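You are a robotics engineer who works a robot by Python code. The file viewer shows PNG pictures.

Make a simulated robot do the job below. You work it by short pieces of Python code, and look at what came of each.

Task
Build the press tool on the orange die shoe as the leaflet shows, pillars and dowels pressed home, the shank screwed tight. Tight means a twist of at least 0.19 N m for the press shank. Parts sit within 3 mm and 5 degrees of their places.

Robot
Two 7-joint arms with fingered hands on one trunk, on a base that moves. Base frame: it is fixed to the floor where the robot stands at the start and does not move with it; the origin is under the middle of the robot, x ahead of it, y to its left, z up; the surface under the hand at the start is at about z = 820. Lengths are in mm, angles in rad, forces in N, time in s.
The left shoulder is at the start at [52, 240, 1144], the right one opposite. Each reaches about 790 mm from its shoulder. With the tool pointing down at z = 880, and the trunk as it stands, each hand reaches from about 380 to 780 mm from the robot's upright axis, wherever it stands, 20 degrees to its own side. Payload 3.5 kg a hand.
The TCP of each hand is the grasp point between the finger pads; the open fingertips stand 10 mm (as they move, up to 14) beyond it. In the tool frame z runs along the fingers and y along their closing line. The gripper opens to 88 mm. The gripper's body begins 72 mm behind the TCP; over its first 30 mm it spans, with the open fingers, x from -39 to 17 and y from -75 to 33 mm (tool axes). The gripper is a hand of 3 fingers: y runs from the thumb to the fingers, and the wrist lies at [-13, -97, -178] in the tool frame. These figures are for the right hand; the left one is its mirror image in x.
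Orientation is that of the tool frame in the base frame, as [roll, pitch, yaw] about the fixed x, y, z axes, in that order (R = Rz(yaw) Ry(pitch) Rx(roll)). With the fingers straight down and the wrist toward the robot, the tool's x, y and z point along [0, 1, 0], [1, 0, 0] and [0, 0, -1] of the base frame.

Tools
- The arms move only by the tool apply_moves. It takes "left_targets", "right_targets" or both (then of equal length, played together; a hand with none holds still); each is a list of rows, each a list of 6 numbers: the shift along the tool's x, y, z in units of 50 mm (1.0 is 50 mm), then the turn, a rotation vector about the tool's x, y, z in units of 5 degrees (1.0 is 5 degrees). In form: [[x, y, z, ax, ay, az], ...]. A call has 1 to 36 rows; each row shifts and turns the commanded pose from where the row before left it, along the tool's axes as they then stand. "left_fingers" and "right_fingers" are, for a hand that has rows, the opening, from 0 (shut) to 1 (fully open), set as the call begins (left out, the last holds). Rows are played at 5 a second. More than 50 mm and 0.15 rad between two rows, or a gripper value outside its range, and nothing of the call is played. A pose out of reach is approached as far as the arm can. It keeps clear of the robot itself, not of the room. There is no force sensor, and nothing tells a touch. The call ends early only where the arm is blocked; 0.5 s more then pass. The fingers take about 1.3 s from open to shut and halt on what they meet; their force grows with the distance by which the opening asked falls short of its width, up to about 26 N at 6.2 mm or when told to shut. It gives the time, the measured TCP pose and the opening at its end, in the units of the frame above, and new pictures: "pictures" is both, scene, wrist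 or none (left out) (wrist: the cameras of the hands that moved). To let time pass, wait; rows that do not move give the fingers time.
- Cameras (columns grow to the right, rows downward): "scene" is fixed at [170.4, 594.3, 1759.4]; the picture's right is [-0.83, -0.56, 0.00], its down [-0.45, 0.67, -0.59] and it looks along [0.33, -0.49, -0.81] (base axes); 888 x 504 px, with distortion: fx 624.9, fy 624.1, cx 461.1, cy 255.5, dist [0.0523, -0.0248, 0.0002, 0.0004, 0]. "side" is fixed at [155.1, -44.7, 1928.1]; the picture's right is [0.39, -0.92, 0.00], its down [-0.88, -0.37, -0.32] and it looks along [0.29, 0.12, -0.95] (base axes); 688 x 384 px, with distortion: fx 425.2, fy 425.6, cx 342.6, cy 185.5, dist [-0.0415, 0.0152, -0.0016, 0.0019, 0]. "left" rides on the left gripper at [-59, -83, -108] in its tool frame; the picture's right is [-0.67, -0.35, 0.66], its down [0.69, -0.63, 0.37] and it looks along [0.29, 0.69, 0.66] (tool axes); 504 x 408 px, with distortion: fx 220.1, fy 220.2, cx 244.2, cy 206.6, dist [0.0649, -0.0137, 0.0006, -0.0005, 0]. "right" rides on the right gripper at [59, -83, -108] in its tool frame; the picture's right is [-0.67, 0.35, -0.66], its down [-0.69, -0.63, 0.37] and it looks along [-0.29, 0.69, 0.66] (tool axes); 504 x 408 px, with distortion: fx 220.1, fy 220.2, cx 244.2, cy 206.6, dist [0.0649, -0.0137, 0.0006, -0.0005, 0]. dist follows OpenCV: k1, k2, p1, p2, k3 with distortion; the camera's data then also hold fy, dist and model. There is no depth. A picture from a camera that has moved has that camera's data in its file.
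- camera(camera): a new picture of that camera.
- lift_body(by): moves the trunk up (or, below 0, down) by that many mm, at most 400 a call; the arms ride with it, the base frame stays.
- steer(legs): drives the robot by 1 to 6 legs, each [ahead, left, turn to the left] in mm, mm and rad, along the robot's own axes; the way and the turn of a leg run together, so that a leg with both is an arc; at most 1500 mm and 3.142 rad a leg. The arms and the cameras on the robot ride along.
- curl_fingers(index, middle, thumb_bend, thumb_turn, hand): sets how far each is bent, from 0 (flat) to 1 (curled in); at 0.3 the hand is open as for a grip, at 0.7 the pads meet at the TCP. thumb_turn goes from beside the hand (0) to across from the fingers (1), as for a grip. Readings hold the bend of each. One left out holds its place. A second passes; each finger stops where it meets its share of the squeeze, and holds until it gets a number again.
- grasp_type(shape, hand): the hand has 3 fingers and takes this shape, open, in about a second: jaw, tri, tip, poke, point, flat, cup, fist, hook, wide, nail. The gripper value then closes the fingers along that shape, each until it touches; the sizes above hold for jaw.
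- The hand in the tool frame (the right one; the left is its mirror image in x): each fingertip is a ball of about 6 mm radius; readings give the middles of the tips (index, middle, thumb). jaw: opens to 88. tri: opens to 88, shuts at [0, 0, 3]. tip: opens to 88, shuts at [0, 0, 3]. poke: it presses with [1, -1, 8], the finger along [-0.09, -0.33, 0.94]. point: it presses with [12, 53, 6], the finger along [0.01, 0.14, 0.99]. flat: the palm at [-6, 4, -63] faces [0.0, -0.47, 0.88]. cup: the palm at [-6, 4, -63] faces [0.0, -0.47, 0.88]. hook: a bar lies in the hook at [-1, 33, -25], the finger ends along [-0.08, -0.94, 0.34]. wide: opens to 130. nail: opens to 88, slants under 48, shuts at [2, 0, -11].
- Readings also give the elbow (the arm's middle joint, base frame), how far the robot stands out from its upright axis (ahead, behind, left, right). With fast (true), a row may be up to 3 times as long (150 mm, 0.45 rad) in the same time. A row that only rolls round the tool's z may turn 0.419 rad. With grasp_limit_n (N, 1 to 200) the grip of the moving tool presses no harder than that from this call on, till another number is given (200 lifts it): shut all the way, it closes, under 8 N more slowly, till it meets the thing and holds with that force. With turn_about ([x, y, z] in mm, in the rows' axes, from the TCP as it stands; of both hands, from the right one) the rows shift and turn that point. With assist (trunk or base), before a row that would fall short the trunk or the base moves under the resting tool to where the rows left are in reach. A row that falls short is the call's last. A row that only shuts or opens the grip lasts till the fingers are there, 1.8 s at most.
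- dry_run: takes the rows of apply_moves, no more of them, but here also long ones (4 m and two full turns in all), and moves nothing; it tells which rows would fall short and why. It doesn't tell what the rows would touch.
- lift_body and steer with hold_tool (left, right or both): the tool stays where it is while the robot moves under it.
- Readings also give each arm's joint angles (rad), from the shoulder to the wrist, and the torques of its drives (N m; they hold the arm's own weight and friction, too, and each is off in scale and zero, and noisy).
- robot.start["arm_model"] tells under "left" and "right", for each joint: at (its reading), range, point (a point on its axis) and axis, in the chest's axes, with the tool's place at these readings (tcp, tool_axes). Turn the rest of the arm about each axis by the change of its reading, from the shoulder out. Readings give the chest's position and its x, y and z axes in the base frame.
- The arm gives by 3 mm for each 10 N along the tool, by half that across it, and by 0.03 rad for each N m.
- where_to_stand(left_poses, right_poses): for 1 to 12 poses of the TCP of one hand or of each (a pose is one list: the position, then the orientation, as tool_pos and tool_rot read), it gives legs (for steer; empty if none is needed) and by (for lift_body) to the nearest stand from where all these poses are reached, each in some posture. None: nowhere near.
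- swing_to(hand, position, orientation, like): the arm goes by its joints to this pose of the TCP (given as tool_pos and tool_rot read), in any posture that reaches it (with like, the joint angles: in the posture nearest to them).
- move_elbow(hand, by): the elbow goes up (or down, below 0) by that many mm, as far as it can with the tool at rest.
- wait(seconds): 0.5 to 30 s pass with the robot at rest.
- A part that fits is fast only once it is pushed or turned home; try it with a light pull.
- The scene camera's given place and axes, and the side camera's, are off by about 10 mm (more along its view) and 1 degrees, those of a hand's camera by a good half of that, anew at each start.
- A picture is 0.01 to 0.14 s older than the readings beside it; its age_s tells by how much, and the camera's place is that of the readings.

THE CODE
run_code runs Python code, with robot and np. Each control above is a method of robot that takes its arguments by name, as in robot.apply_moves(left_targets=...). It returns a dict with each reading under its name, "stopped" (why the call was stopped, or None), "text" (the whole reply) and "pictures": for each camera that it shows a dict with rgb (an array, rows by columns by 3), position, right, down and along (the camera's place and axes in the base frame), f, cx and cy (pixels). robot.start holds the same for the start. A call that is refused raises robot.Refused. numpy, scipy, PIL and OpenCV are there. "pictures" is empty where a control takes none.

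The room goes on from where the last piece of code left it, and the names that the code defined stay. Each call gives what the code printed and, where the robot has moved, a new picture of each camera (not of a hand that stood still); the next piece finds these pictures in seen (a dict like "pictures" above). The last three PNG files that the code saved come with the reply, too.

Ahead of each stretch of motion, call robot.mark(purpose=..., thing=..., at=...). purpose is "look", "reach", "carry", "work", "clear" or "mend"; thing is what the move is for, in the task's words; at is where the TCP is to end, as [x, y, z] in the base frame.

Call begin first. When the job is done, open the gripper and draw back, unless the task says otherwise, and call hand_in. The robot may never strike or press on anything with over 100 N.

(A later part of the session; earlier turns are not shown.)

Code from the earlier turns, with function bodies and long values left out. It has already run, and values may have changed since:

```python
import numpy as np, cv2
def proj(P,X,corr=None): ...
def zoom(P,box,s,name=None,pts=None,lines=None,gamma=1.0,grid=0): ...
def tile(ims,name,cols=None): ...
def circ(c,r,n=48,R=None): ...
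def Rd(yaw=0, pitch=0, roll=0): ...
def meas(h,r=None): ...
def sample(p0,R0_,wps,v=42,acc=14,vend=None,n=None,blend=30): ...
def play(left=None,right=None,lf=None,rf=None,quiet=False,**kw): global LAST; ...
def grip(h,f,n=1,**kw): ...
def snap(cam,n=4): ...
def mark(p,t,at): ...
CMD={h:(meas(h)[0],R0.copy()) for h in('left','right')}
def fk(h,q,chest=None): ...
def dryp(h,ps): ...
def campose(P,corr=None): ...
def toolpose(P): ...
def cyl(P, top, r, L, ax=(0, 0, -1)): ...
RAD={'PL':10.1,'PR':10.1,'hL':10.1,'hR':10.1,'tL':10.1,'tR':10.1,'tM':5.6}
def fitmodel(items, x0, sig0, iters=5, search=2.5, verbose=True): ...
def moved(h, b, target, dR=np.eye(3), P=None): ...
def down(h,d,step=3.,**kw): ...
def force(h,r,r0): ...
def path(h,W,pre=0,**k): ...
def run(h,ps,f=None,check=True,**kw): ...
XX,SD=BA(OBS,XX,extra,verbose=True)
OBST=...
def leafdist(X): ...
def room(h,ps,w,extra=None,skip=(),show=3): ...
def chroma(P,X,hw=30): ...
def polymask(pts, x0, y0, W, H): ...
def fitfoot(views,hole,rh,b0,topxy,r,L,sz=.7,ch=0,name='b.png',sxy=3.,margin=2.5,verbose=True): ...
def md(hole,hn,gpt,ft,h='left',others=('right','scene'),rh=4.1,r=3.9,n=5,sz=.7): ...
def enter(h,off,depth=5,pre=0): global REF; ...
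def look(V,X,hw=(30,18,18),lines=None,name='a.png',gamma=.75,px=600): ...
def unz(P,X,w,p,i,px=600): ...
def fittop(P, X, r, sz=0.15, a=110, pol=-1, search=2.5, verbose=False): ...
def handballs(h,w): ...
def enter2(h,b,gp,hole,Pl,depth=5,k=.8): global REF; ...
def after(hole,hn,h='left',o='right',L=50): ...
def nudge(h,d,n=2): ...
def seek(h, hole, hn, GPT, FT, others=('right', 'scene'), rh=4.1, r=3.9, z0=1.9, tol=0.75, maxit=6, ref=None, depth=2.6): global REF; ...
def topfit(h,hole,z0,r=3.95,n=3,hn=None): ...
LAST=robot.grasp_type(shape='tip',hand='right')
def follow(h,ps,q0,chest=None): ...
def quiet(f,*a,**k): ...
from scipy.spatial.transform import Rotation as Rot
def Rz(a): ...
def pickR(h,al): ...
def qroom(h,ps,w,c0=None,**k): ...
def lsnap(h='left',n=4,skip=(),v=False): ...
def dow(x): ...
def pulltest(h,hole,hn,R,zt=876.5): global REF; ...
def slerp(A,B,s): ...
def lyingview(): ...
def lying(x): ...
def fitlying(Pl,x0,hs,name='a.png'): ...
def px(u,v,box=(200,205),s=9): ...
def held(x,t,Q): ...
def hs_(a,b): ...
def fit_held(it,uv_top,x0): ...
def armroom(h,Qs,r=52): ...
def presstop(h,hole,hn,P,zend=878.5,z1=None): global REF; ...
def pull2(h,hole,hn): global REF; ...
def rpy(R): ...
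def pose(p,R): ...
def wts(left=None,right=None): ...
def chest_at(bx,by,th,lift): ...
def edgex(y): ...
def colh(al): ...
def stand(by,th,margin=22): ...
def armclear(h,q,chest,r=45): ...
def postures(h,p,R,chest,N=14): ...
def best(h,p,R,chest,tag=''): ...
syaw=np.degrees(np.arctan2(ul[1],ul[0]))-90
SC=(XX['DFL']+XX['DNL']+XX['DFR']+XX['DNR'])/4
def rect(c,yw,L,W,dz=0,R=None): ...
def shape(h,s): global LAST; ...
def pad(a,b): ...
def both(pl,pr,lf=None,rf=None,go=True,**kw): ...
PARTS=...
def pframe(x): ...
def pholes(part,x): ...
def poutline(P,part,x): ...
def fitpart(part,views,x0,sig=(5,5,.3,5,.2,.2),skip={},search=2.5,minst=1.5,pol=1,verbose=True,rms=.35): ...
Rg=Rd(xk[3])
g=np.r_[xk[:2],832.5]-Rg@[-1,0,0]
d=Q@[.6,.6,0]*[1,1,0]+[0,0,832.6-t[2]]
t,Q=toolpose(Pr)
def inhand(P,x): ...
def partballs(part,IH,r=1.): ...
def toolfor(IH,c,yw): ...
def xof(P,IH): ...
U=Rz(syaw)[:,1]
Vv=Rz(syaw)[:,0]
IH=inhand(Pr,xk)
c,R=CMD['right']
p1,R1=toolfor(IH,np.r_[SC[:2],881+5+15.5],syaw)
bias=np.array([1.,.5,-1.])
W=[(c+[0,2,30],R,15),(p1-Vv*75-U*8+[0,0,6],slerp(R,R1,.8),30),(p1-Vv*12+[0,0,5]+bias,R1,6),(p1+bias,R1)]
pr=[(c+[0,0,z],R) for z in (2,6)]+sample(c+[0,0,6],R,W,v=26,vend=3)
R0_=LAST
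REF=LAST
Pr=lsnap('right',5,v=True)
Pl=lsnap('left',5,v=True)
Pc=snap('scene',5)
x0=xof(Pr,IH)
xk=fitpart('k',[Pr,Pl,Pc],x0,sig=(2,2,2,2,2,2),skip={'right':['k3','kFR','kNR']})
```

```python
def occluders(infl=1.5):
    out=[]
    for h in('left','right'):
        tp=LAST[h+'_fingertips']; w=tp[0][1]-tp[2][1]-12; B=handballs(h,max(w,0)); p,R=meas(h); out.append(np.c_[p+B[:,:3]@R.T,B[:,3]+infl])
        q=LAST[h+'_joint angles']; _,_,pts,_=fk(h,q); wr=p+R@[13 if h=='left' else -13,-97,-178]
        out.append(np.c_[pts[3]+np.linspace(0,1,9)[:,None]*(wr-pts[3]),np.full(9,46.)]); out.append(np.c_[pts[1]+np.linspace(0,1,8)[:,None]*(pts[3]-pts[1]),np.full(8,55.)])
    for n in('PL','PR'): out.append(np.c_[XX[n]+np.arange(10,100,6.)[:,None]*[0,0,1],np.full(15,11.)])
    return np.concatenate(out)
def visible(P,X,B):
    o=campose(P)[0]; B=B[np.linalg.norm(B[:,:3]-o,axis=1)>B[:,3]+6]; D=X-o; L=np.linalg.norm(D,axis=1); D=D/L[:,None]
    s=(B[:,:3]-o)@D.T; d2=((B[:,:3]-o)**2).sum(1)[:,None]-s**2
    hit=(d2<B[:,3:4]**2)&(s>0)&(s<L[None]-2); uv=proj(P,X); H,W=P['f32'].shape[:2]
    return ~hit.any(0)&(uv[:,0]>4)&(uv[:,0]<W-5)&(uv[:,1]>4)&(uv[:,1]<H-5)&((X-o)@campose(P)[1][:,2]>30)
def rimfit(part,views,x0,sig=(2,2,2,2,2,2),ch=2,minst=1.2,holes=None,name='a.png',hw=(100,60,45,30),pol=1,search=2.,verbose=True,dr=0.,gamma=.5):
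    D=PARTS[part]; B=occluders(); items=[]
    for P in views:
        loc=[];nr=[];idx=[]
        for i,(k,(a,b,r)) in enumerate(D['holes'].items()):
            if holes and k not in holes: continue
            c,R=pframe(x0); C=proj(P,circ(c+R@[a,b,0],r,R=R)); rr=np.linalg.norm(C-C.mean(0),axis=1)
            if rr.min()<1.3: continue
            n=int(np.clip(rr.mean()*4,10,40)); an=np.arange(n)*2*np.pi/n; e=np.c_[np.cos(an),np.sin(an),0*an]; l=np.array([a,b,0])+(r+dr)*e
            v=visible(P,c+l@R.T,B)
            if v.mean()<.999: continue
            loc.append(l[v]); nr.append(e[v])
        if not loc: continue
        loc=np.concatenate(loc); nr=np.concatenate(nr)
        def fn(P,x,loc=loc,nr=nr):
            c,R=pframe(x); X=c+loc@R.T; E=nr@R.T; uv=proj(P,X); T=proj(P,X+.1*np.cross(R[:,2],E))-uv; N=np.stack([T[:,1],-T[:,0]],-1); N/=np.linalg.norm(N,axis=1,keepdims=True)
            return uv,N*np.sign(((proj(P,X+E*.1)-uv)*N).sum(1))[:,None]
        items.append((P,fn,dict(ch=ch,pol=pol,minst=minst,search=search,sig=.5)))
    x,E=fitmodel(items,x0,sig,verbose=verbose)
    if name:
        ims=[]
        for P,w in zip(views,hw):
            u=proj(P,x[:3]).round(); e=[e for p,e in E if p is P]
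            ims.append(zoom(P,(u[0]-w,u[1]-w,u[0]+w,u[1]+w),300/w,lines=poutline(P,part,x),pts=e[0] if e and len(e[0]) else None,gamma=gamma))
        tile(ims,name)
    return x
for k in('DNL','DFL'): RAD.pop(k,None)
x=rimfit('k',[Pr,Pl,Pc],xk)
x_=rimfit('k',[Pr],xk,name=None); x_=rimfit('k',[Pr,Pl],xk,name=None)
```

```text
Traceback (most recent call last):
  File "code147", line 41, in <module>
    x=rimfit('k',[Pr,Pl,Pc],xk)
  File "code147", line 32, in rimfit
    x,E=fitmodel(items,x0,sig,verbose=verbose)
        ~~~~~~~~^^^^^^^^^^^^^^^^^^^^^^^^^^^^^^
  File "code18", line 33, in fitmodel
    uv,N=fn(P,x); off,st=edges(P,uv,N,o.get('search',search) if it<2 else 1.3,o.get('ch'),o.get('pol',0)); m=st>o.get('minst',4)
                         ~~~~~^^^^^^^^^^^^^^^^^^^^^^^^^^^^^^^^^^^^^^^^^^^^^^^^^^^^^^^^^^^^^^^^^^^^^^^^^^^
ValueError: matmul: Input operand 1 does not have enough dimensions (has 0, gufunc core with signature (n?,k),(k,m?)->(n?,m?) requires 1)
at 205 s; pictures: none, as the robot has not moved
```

```python
BL=np.array([0,.3,.7])
rimfit.__defaults__=((2,2,2,2,2,2),BL,1.2,None,'a.png',(100,60,45,30),1,2.,True,0.,.5)
x=rimfit('k',[Pr,Pl,Pc],xk)
x_=rimfit('k',[Pr],xk,name=None); x_=rimfit('k',[Pr,Pl],xk,name=None)
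```

```text
fit [549.83 146.59 901.04  -8.43  -1.07   0.52] sd [0.16 0.11 0.17 0.19 0.23 0.29]
    right 119 / 127 med 0.05 mad 0.31
    left 71 / 71 med 0.13 mad 0.22
    scene 34 / 38 med 0.37 mad 0.41
fit [549.18 146.88 901.77  -8.2   -0.31   1.02] sd [0.26 0.18 0.34 0.22 0.36 0.41]
    right 119 / 127 med 0.03 mad 0.26
fit [549.83 146.55 901.04  -8.41  -1.04   0.5 ] sd [0.17 0.11 0.17 0.19 0.24 0.29]
    right 118 / 127 med 0.03 mad 0.31
    left 71 / 71 med 0.12 mad 0.23
at 205 s; pictures: a.png
```

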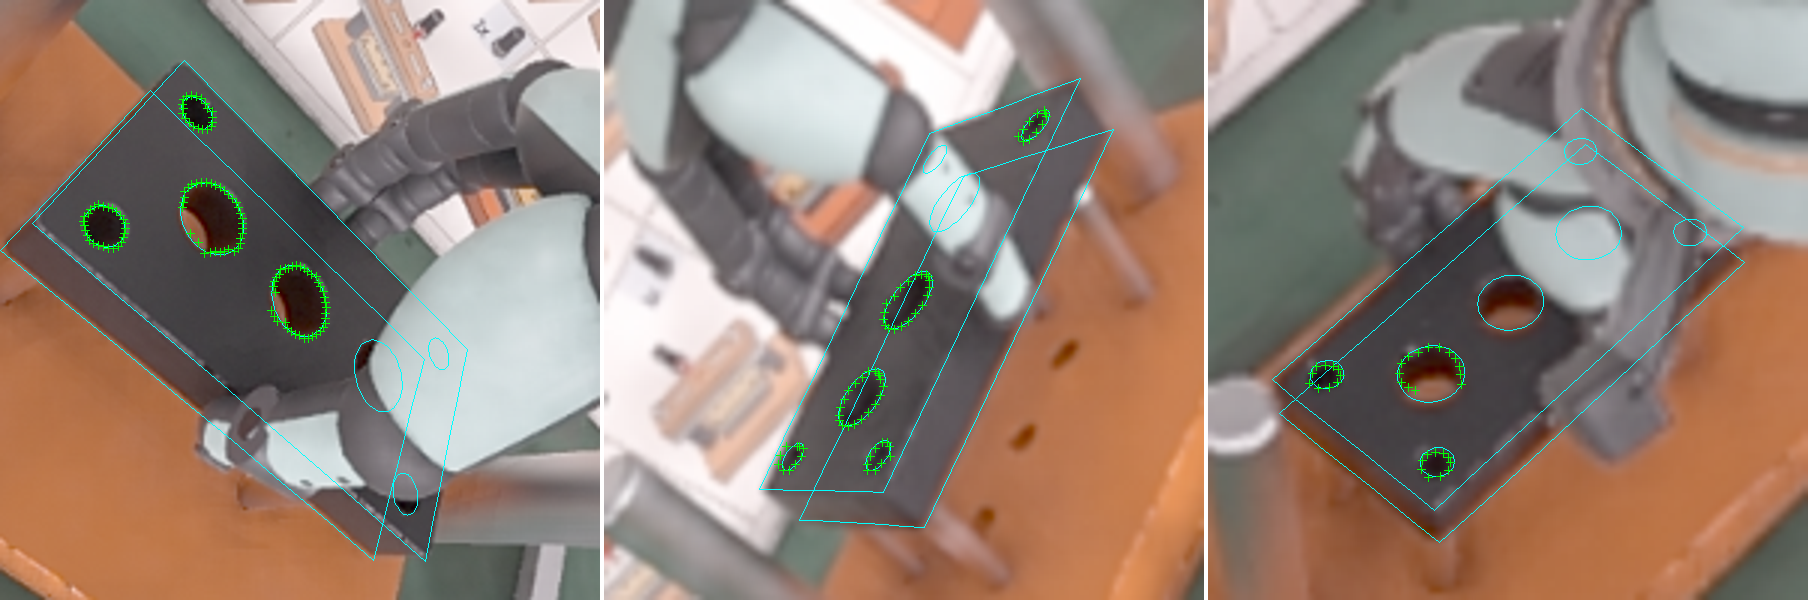

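```python
def platemove(h,P,x,target,yw,k=1.,n=3,quiet=True,kb=.3):
    c0,Rp_=pframe(x); dR=slerp(np.eye(3),Rz(yw)@Rp_.T,k); c2,R2=moved(h,c0,target,dR,P); c,R=CMD[h]
    return play(**{h:[(c+(c2-c)*s,slerp(R,R2,s)) for s in {2:(.7,1),3:(.4,.8,1)}[n]]},quiet=quiet)
xa=x*.6+xk*.4; IH=inhand(Pr,xa)
tg=np.r_[SC[:2],880.8+15.5+1.3]
mark('carry','die plate',CMD['right'][0]+tg-xa[:3])
platemove('right',Pr,xa,tg,syaw); print(force('right',LAST,REF),meas('right')[0])
def platelook(part,h,IH,skip={},sig=(1.5,1.5,1.5,1,1,1),**k):
    V=[lsnap(h,5),lsnap('left' if h=='right' else 'right',5),snap('scene',5)]
    x0=xof(V[0],IH); print('rigid',(x0-np.r_[SC[:2],0,syaw,0,0]).round(2))
    x1=fitpart(part,V,x0,sig=sig,skip=skip,verbose=False); print('holes',(x1-np.r_[SC[:2],0,syaw,0,0]).round(2))
    x2=rimfit(part,V,x0,sig=sig,verbose=False,**k); print('rims ',(x2-np.r_[SC[:2],0,syaw,0,0]).round(2))
    return V,x0,x1,x2
V,x0,x1,x2=platelook('k','right',IH,skip={'right':['k3','kFR','kNR'],'scene':['k1','k2','k3']})
```

```text
[ 0.1 -0.7  0.7] [552.5 147.1 896.2]
rigid [  0.79   0.59 897.71   0.18   0.13  -0.02]
holes [  0.78   0.39 897.65   0.03  -0.24  -0.15]
rims  [  0.26   0.55 897.89  -0.17   0.27   0.55]
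at 206 s; pictures: scene, right, side, a.png
```

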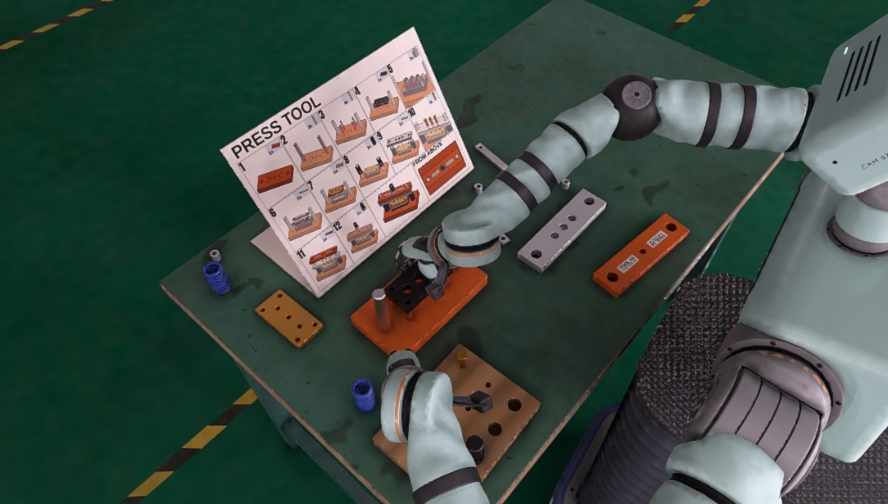

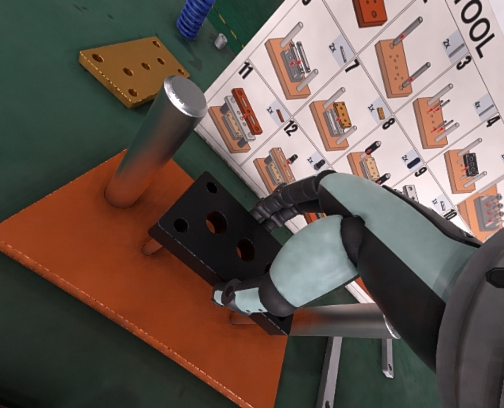

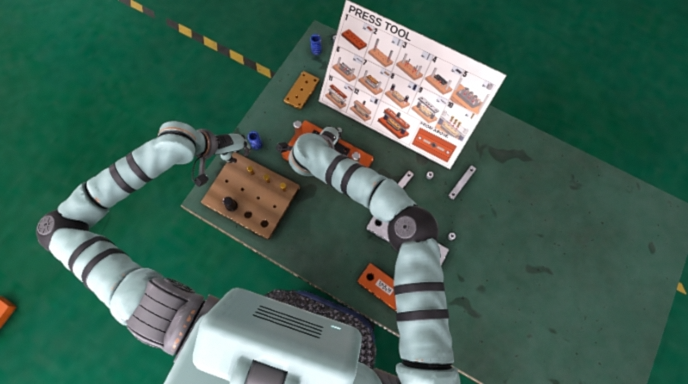

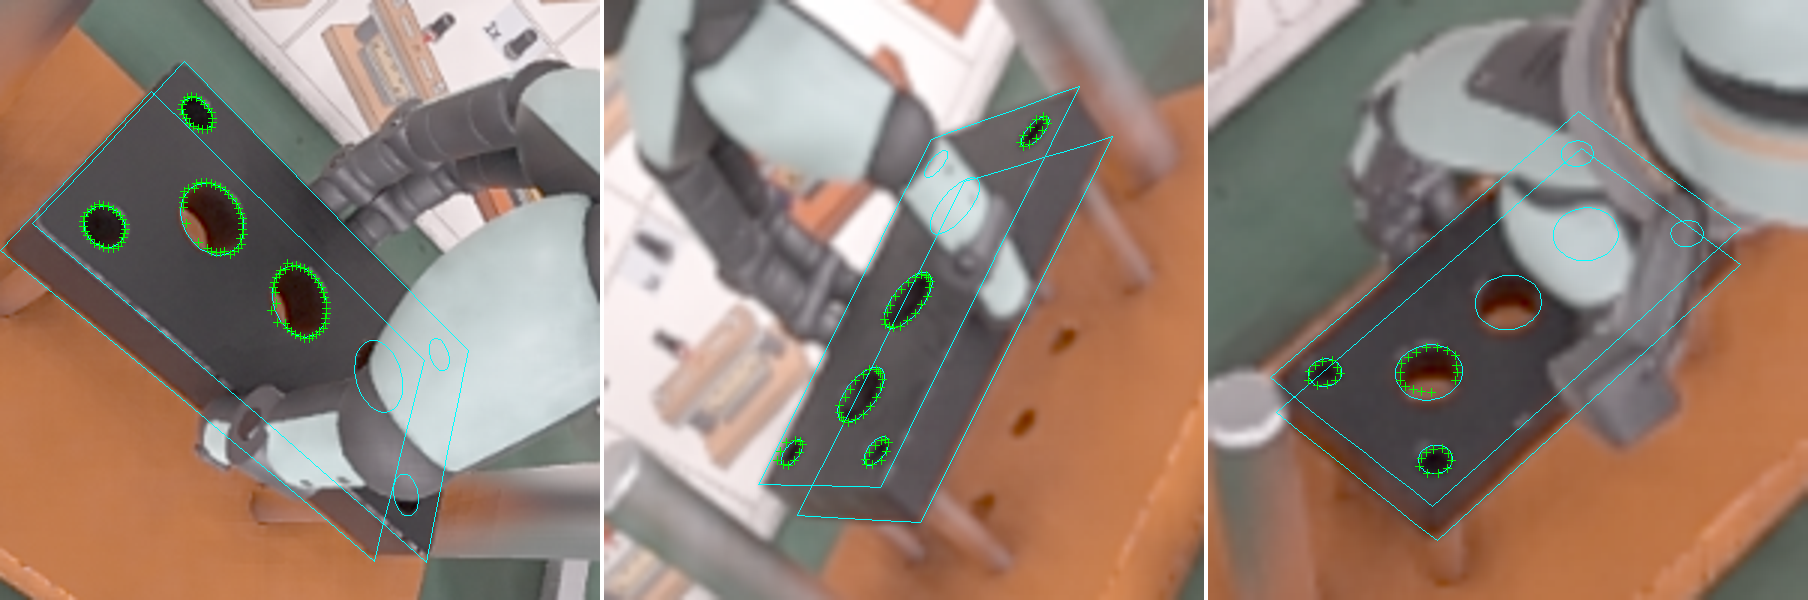

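```python
REF=LAST; mark('carry','die plate',np.r_[CMD['right'][0][:2],857])
nudge('right',[-.3,-.3,-5.2],n=4); print(force('right',LAST,REF),meas('right')[0])
V,x0,x1,x2=platelook('k','right',IH,skip={'right':['k3','kFR','kNR'],'scene':['k1','k2','k3']})
```

```text
[-0.1  0.6 -1.1] [552.  146.9 891. ]
rigid [  0.77   0.25 893.     0.27   0.15   0.02]
holes [  0.68  -0.3  892.8   -0.46  -0.7   -0.09]
rims  [  0.44  -0.2  892.91  -0.53  -0.21   0.52]
at 207 s; pictures: scene, right, side, a.png
```

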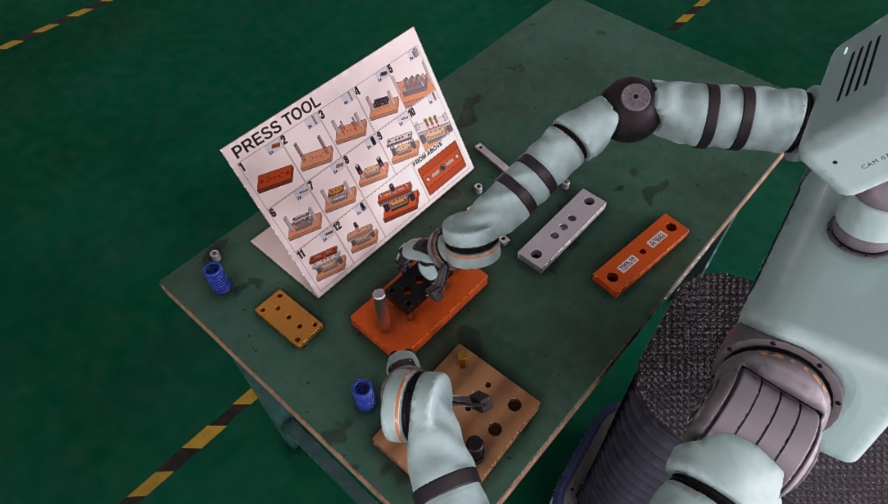

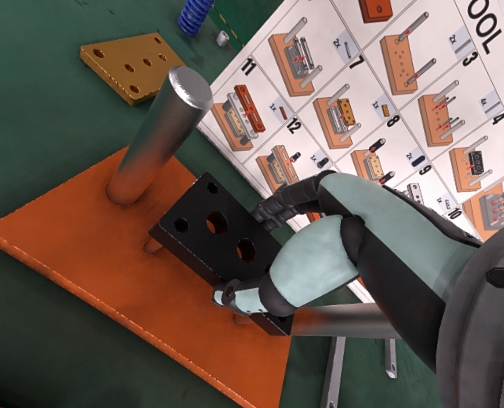

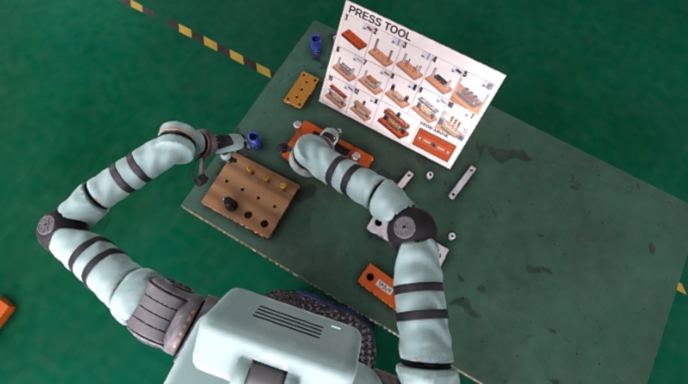

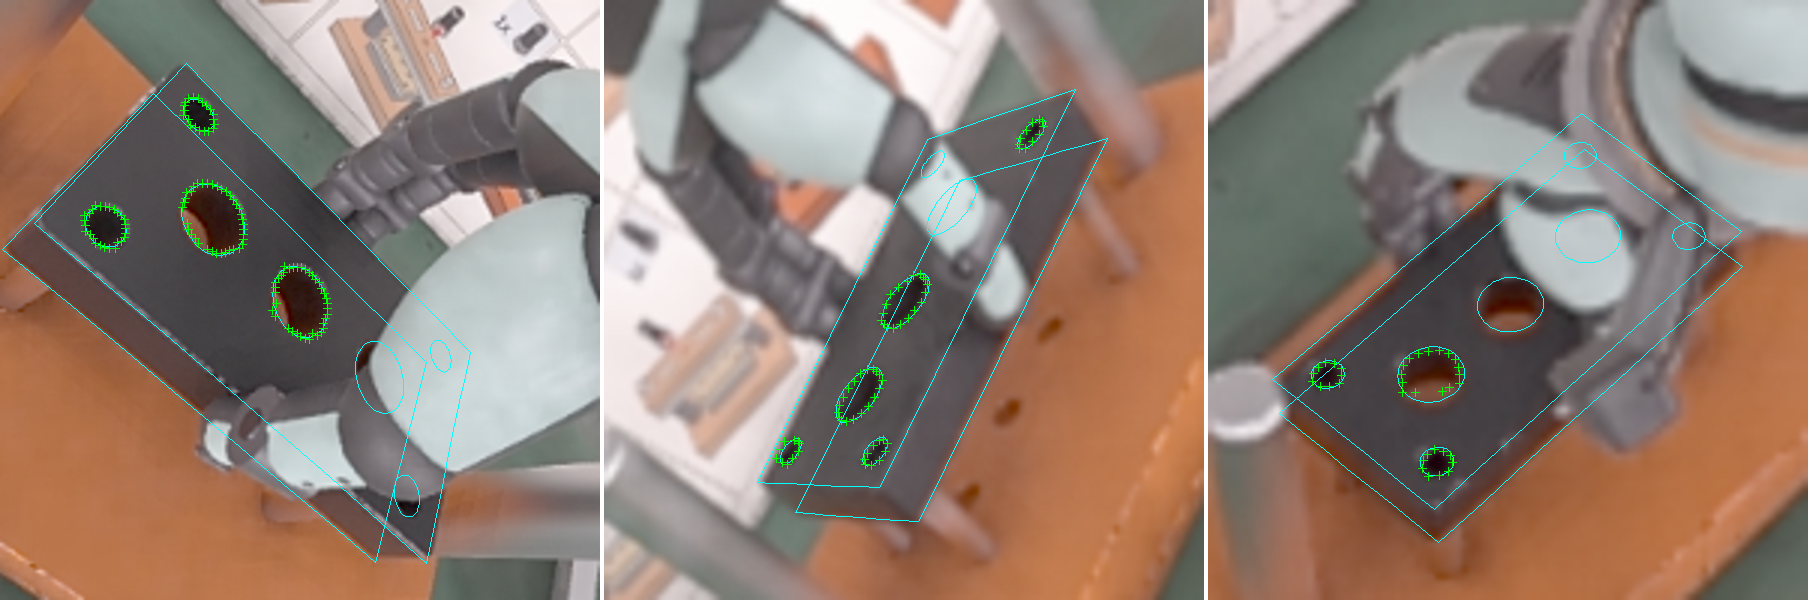

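```python
down('right',16,step=4,quiet=True); F=force('right',LAST,REF); print(F,meas('right')[0])
if F[2]<8:
    down('right',19,step=3.2); print(force('right',LAST,REF))
V,x0,x1,x2=platelook('k','right',IH,skip={'right':['k3','kFR','kNR'],'scene':['k1','k2','k3']},holes=['k1','k2','k3'])
```

```text
[-0.  -0.1 -0.1] [551.3 145.9 873.7]
right t 209.8 pos [550.8 146.7 858. ] meas-cmd [-3.1 -0.8  4.8] rot err deg [-0.15  0.01 -0.  ] w 46.9 tips [[3.7, 31.3, 4.2], [-8.8, 31.4, 2.4], [0.4, -31.0, 3.0]]
   q [1.784, 0.0, -1.749, 0.977, -2.393, 1.333, -1.792] tau [13.35, 3.29, 4.37, -0.66, -0.1, 0.03, 0.0] elb [350.0, -105.6, 1143.9] chest [16.1, 3.1, 1150.1]
[1.  0.7 8.1]
rigid [ -0.17   0.1  859.87   0.12   0.18  -0.22]
holes [ -0.09  -0.53 859.96  -0.52   0.65  -0.48]
rims  [ -0.46  -0.04 860.71   0.02   0.98   3.57]
at 210 s; pictures: scene, right, side, a.png
```

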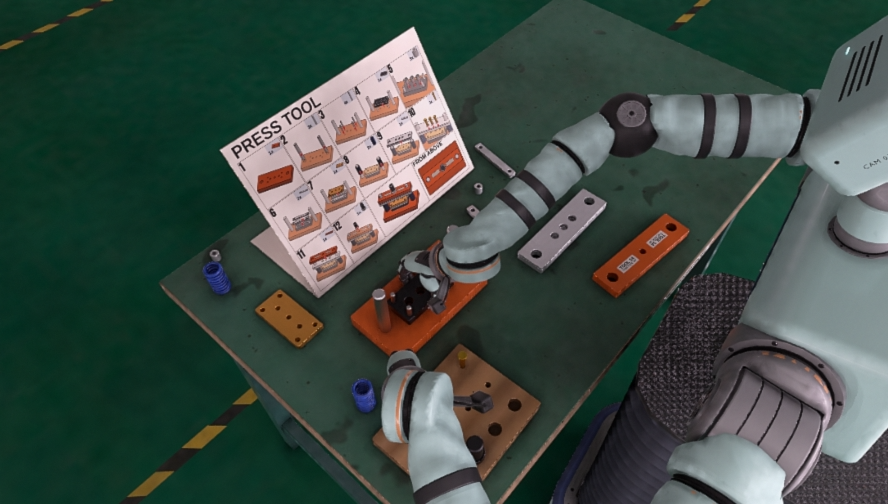

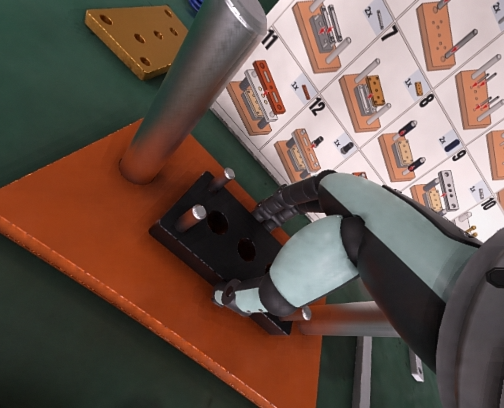

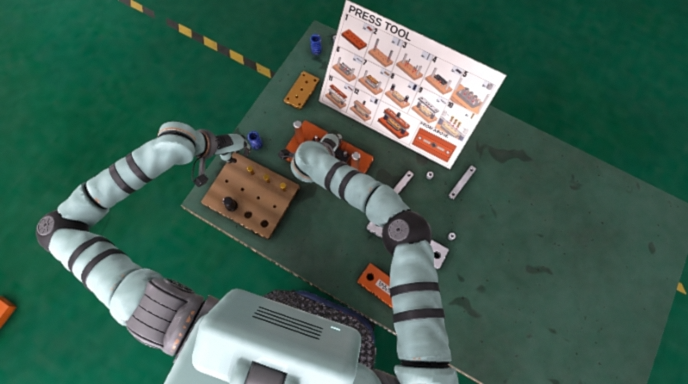

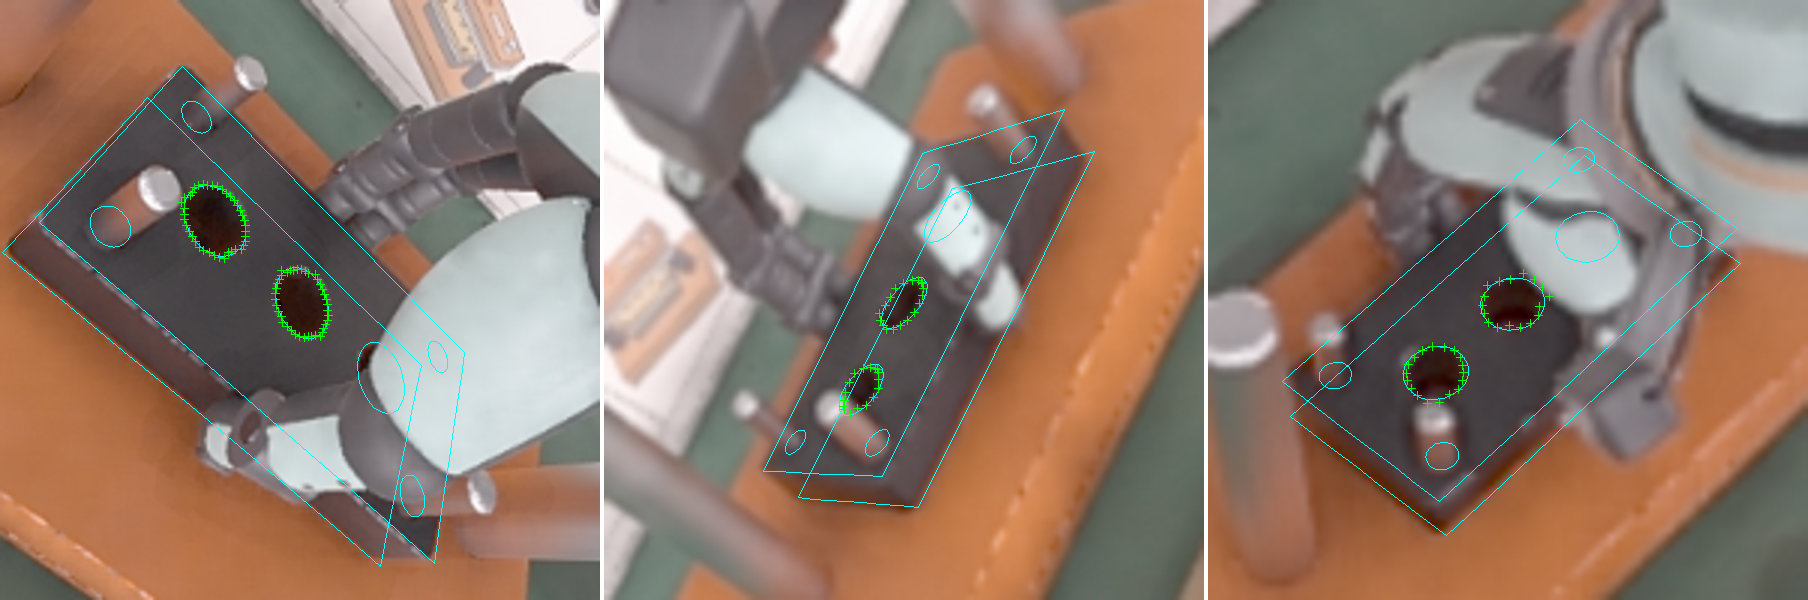

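```python
KT=859.8
for k,s in (('kL',28),('kM',0),('kR',-28)): XX[k]=np.r_[(SC+U*s)[:2],KT]
def hb(h,w,shape):
    sv=LAST[h+'_shape']; LAST[h+'_shape']=shape; B=handballs(h,w); LAST[h+'_shape']=sv; return B
def clear1(B,p,R,obst=None):
    X=p+B[:,:3]@R.T; out={}
    for n,(x,y,z,r) in (obst or OBST).items():
        dr=np.hypot(X[:,0]-x,X[:,1]-y)-r; dz=X[:,2]-z; out[n]=(np.where((dr>0)&(dz>0),np.hypot(dr,dz),np.maximum(dr,dz))-B[:,3]).min()
    out['leaf']=(leafdist(X)-B[:,3]).min(); n=min(out,key=out.get); return out[n],n
for h,yaws in (('right',range(-28,103,10)),('left',range(-108,23,10))):
    for sh in('tip','jaw'):
        for k in('kL','kM','kR'):
            B=hb(h,20,sh); print(h,sh,k,' '.join('%d:%.0f'%(y,clear1(B,np.r_[XX[k][:2],KT+7.5+2.8],Rd(y))[0]) for y in yaws))
Pr,Pl,Pc=V; Ps=snap('side',5)
look([Pc,Ps,Pl],XX['bA'],hw=(14,10,14),lines=lambda P:cyl(P,XX['bA'],8,16)+[proj(P,circ(XX['bA'],4))],name='a.png')
look([Pc,Ps,Pr],XX['bC'],hw=(14,10,14),lines=lambda P:cyl(P,XX['bC'],8,16)+[proj(P,circ(XX['bC'],4))],name='b.png')
```

```text
right tip kL -28:-2 -18:2 -8:5 2:0 12:-4 22:-7 32:-7 42:-5 52:-1 62:3 72:2 82:3 92:3 102:-1
right tip kM -28:21 -18:24 -8:27 2:27 12:22 22:18 32:14 42:11 52:10 62:11 72:13 82:13 92:11 102:10
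right tip kR -28:0 -18:4 -8:5 2:1 12:-2 22:-6 32:-7 42:-6 52:-3 62:-6 72:-8 82:-7 92:-4 102:-0
right jaw kL -28:-2 -18:2 -8:1 2:-3 12:-7 22:-7 32:-6 42:-5 52:-7 62:-7 72:-4 82:-1 92:-1 102:-5
right jaw kM -28:15 -18:19 -8:24 2:24 12:19 22:15 32:12 42:10 52:10 62:12 72:9 82:9 92:10 102:11
right jaw kR -28:-7 -18:-7 -8:-3 2:1 12:-2 22:-6 32:-7 42:-6 52:-3 62:-6 72:-8 82:-7 92:-4 102:-0
left tip kL -108:-4 -98:-7 -88:-8 -78:-6 -68:-3 -58:-6 -48:-7 -38:-5 -28:-2 -18:1 -8:5 2:4 12:0 22:-4
left tip kM -108:11 -98:13 -88:13 -78:11 -68:10 -58:11 -48:14 -38:18 -28:22 -18:27 -8:27 2:24 12:21 22:19
left tip kR -108:3 -98:3 -88:2 -78:3 -68:-1 -58:-5 -48:-7 -38:-7 -28:-4 -18:1 -8:5 2:2 12:-2 22:-5
left jaw kL -108:-4 -98:-7 -88:-8 -78:-6 -68:-3 -58:-6 -48:-7 -38:-5 -28:-2 -18:1 -8:-3 2:-7 12:-7 22:-6
left jaw kM -108:10 -98:9 -88:9 -78:12 -68:10 -58:10 -48:12 -38:15 -28:19 -18:24 -8:24 2:19 12:15 22:11
left jaw kR -108:-1 -98:-1 -88:-4 -78:-7 -68:-7 -58:-4 -48:-6 -38:-7 -28:-7 -18:-3 -8:1 2:2 12:-2 22:-5
at 210 s; pictures: a.png, b.png
```

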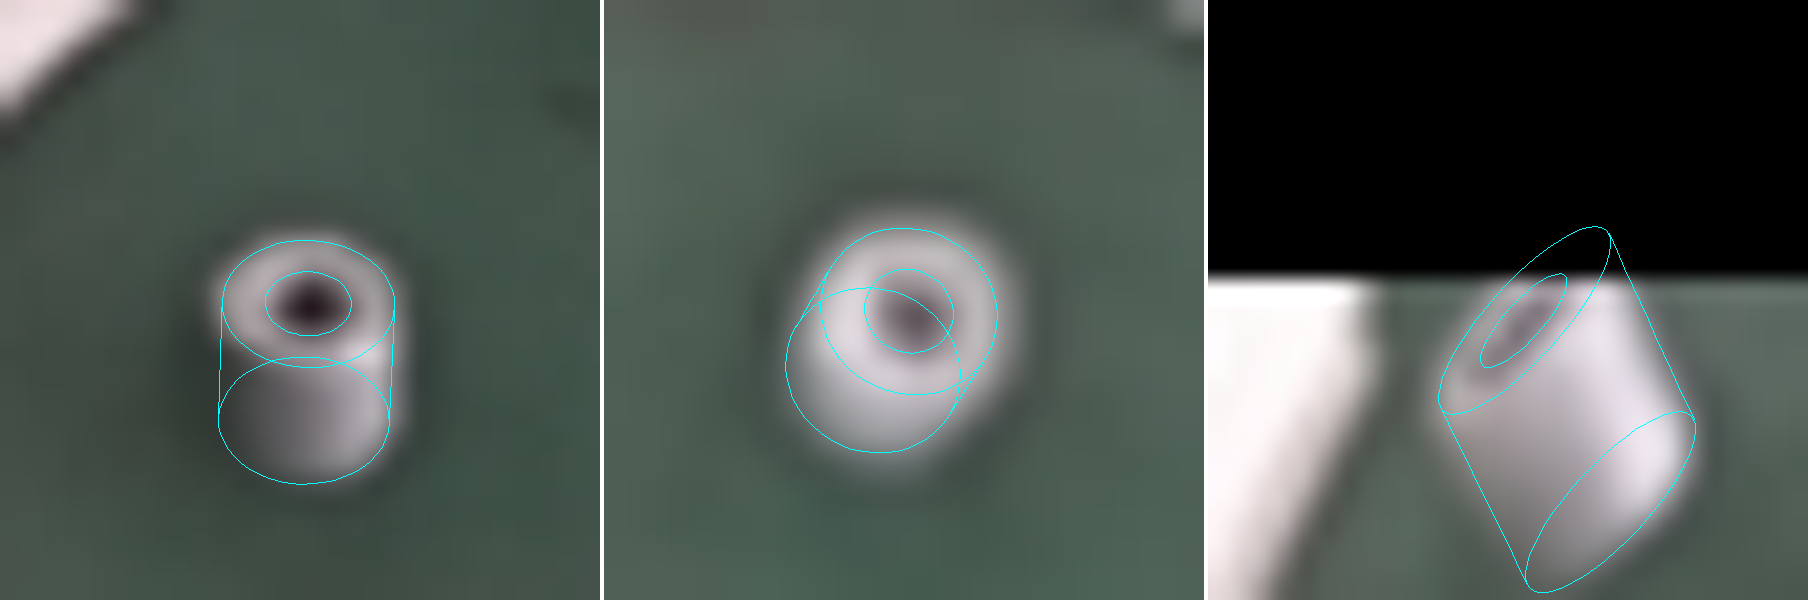

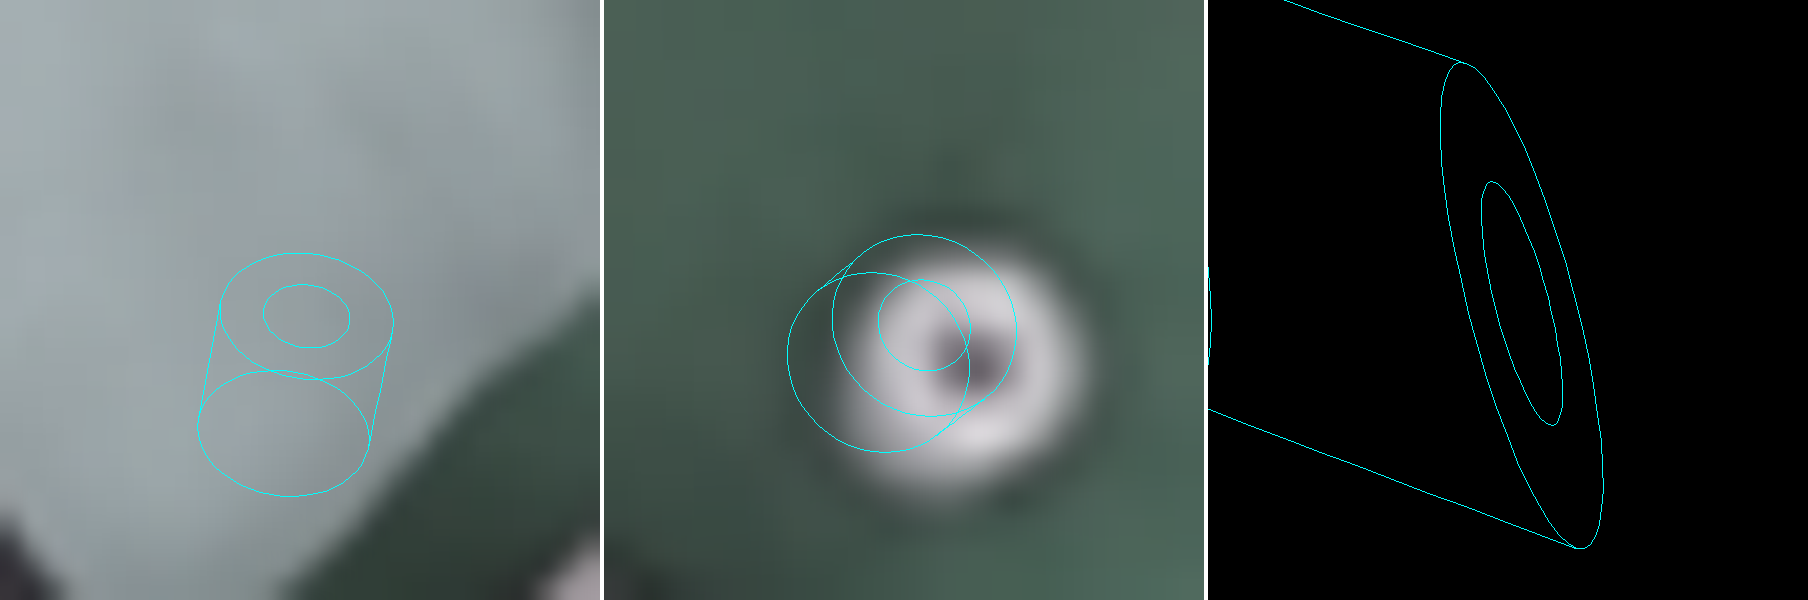

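```python
c,R=CMD['right']; c0=c+[0,0,3.5]; bA=XX['bA']; Rg=Rd(-8)
hov=np.r_[bA[:2]+[-8,3],895.]
W=[(c0+[0,0,42],R,15),(c0+[-45,-15,75],R,30),(np.array([505,40,945.]),Rg,30),(hov,Rg)]
W=[(c0+[0,0,45],R,15),(c0+[-25,-10,100],R,30),(np.array([545,40,972.]),Rg,40),(hov,Rg)]
pr=[(c0,R)]*2+sample(c0,R,W,v=40)
print(len(pr)); room('right',pr,68,show=6); print(qroom('right',[(hov,Rg)],88,c0=(hov,Rg)))
Qs=follow('right',pr+[(np.r_[bA[:2],835.],Rg)],LAST['right_joint angles']); print(Qs[-1].round(2),Qs[:,4].min()); armroom('right',Qs)
print(dryp('right',pr+[(np.r_[bA[:2],865.],Rg),(np.r_[bA[:2],835.],Rg)]))
```

```text
15
room [('pilR', 23.5), ('DFR', 32.7), ('DFL', 35.3), ('DNR', 36.6), ('DNL', 37.4), ('leaflet', 47.6)]
(np.float64(38.910873782930345), "room [('leaflet', 38.9), ('pilR', 104.1), ('DFR', 179.6)]")
[ 1.62  0.73 -1.82  1.47 -2.53  1.06 -1.79] -2.530391685744951
forearm room [('pilR', 84), ('pilL', 104), ('DNR', 119)] elbow end [ 364. -325. 1159.]
every row is in reach
at 210 s; pictures: scene, side
```

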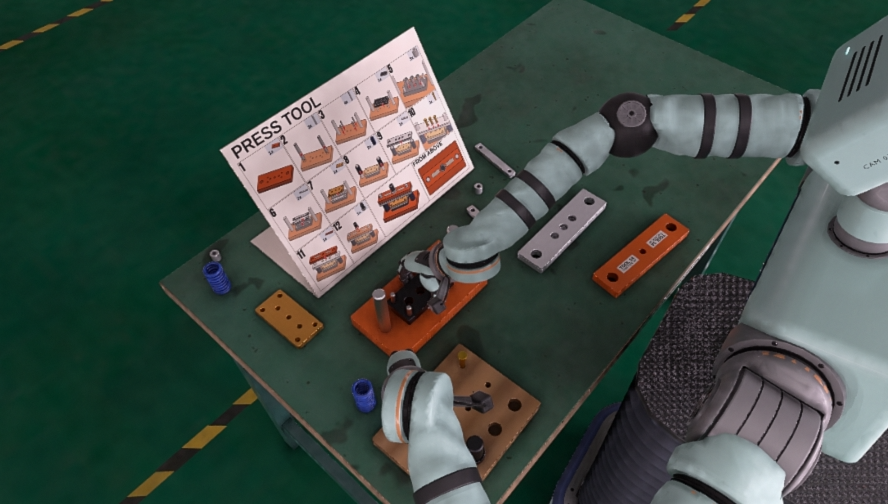

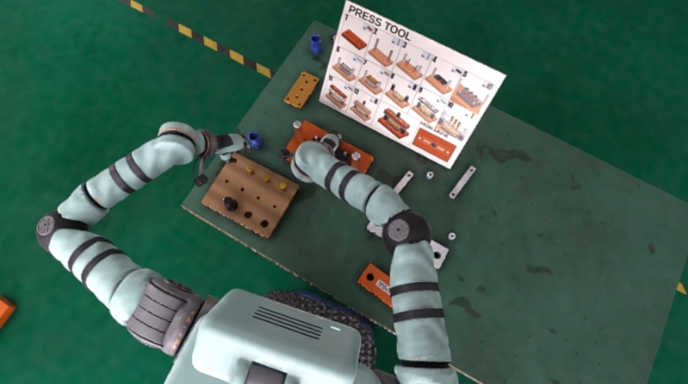

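```python
mark('reach','die button',np.r_[bA[:2],835.])
pr=[(c,R),(c+[0,0,1.5],R)]+pr[2:]
run('right',pr,.8); shape('right','tip')
Pr=lsnap('right',5,v=True); Pl=lsnap('left',5,v=True); Pc=snap('scene',5); Ps=snap('side',5)
xk=rimfit('k',[Pr,Pl,Pc],[*SC[:2],KT,syaw,0,0],sig=(.3,.3,2,.2,1,.3),holes=['k1','k2','k3'],hw=(80,60,45))
look([Pr,Pc,Ps],XX['bA'],hw=(30,14,10),lines=lambda P:cyl(P,XX['bA'],8,16)+[proj(P,circ(XX['bA'],4))],name='b.png')
```

```text
right t 214.6 pos [ 601.6 -127.5  897.1] meas-cmd [-1.4 -0.7  2.1] rot err deg [ 0.06  0.03 -0.07] w 72.6 tips [[4.6, 40.8, 4.1], [-9.5, 40.9, 2.7], [-0.1, -41.9, 3.2]]
   q [1.747, 0.82, -1.796, 1.611, -2.457, 1.159, -1.854] tau [14.47, 2.7, 5.77, -0.52, -0.36, -0.12, 0.07] elb [353.6, -339.0, 1204.9] chest [16.5, 0.7, 1149.4]
None tip 82.9 [[0.4, 48.4, 2.3], [-7.8, -2.9, -38.6], [0.1, -50.3, 0.7]]
right 260 ['r1F', 'r2N']
refit right 260 2 [-0.39  0.13 -0.01] [ 0.01 -0.05 -0.02] rms px 0.26
left 261 ['r1N']
fit [551.79 147.27 860.46  -7.93   0.8    6.22] sd [0.2  0.2  0.24 0.19 0.37 1.18]
    left 55 / 56 med 0.04 mad 0.17
    scene 52 / 52 med 0.17 mad 0.20
at 216 s; pictures: scene, right, side, a.png, b.png
```

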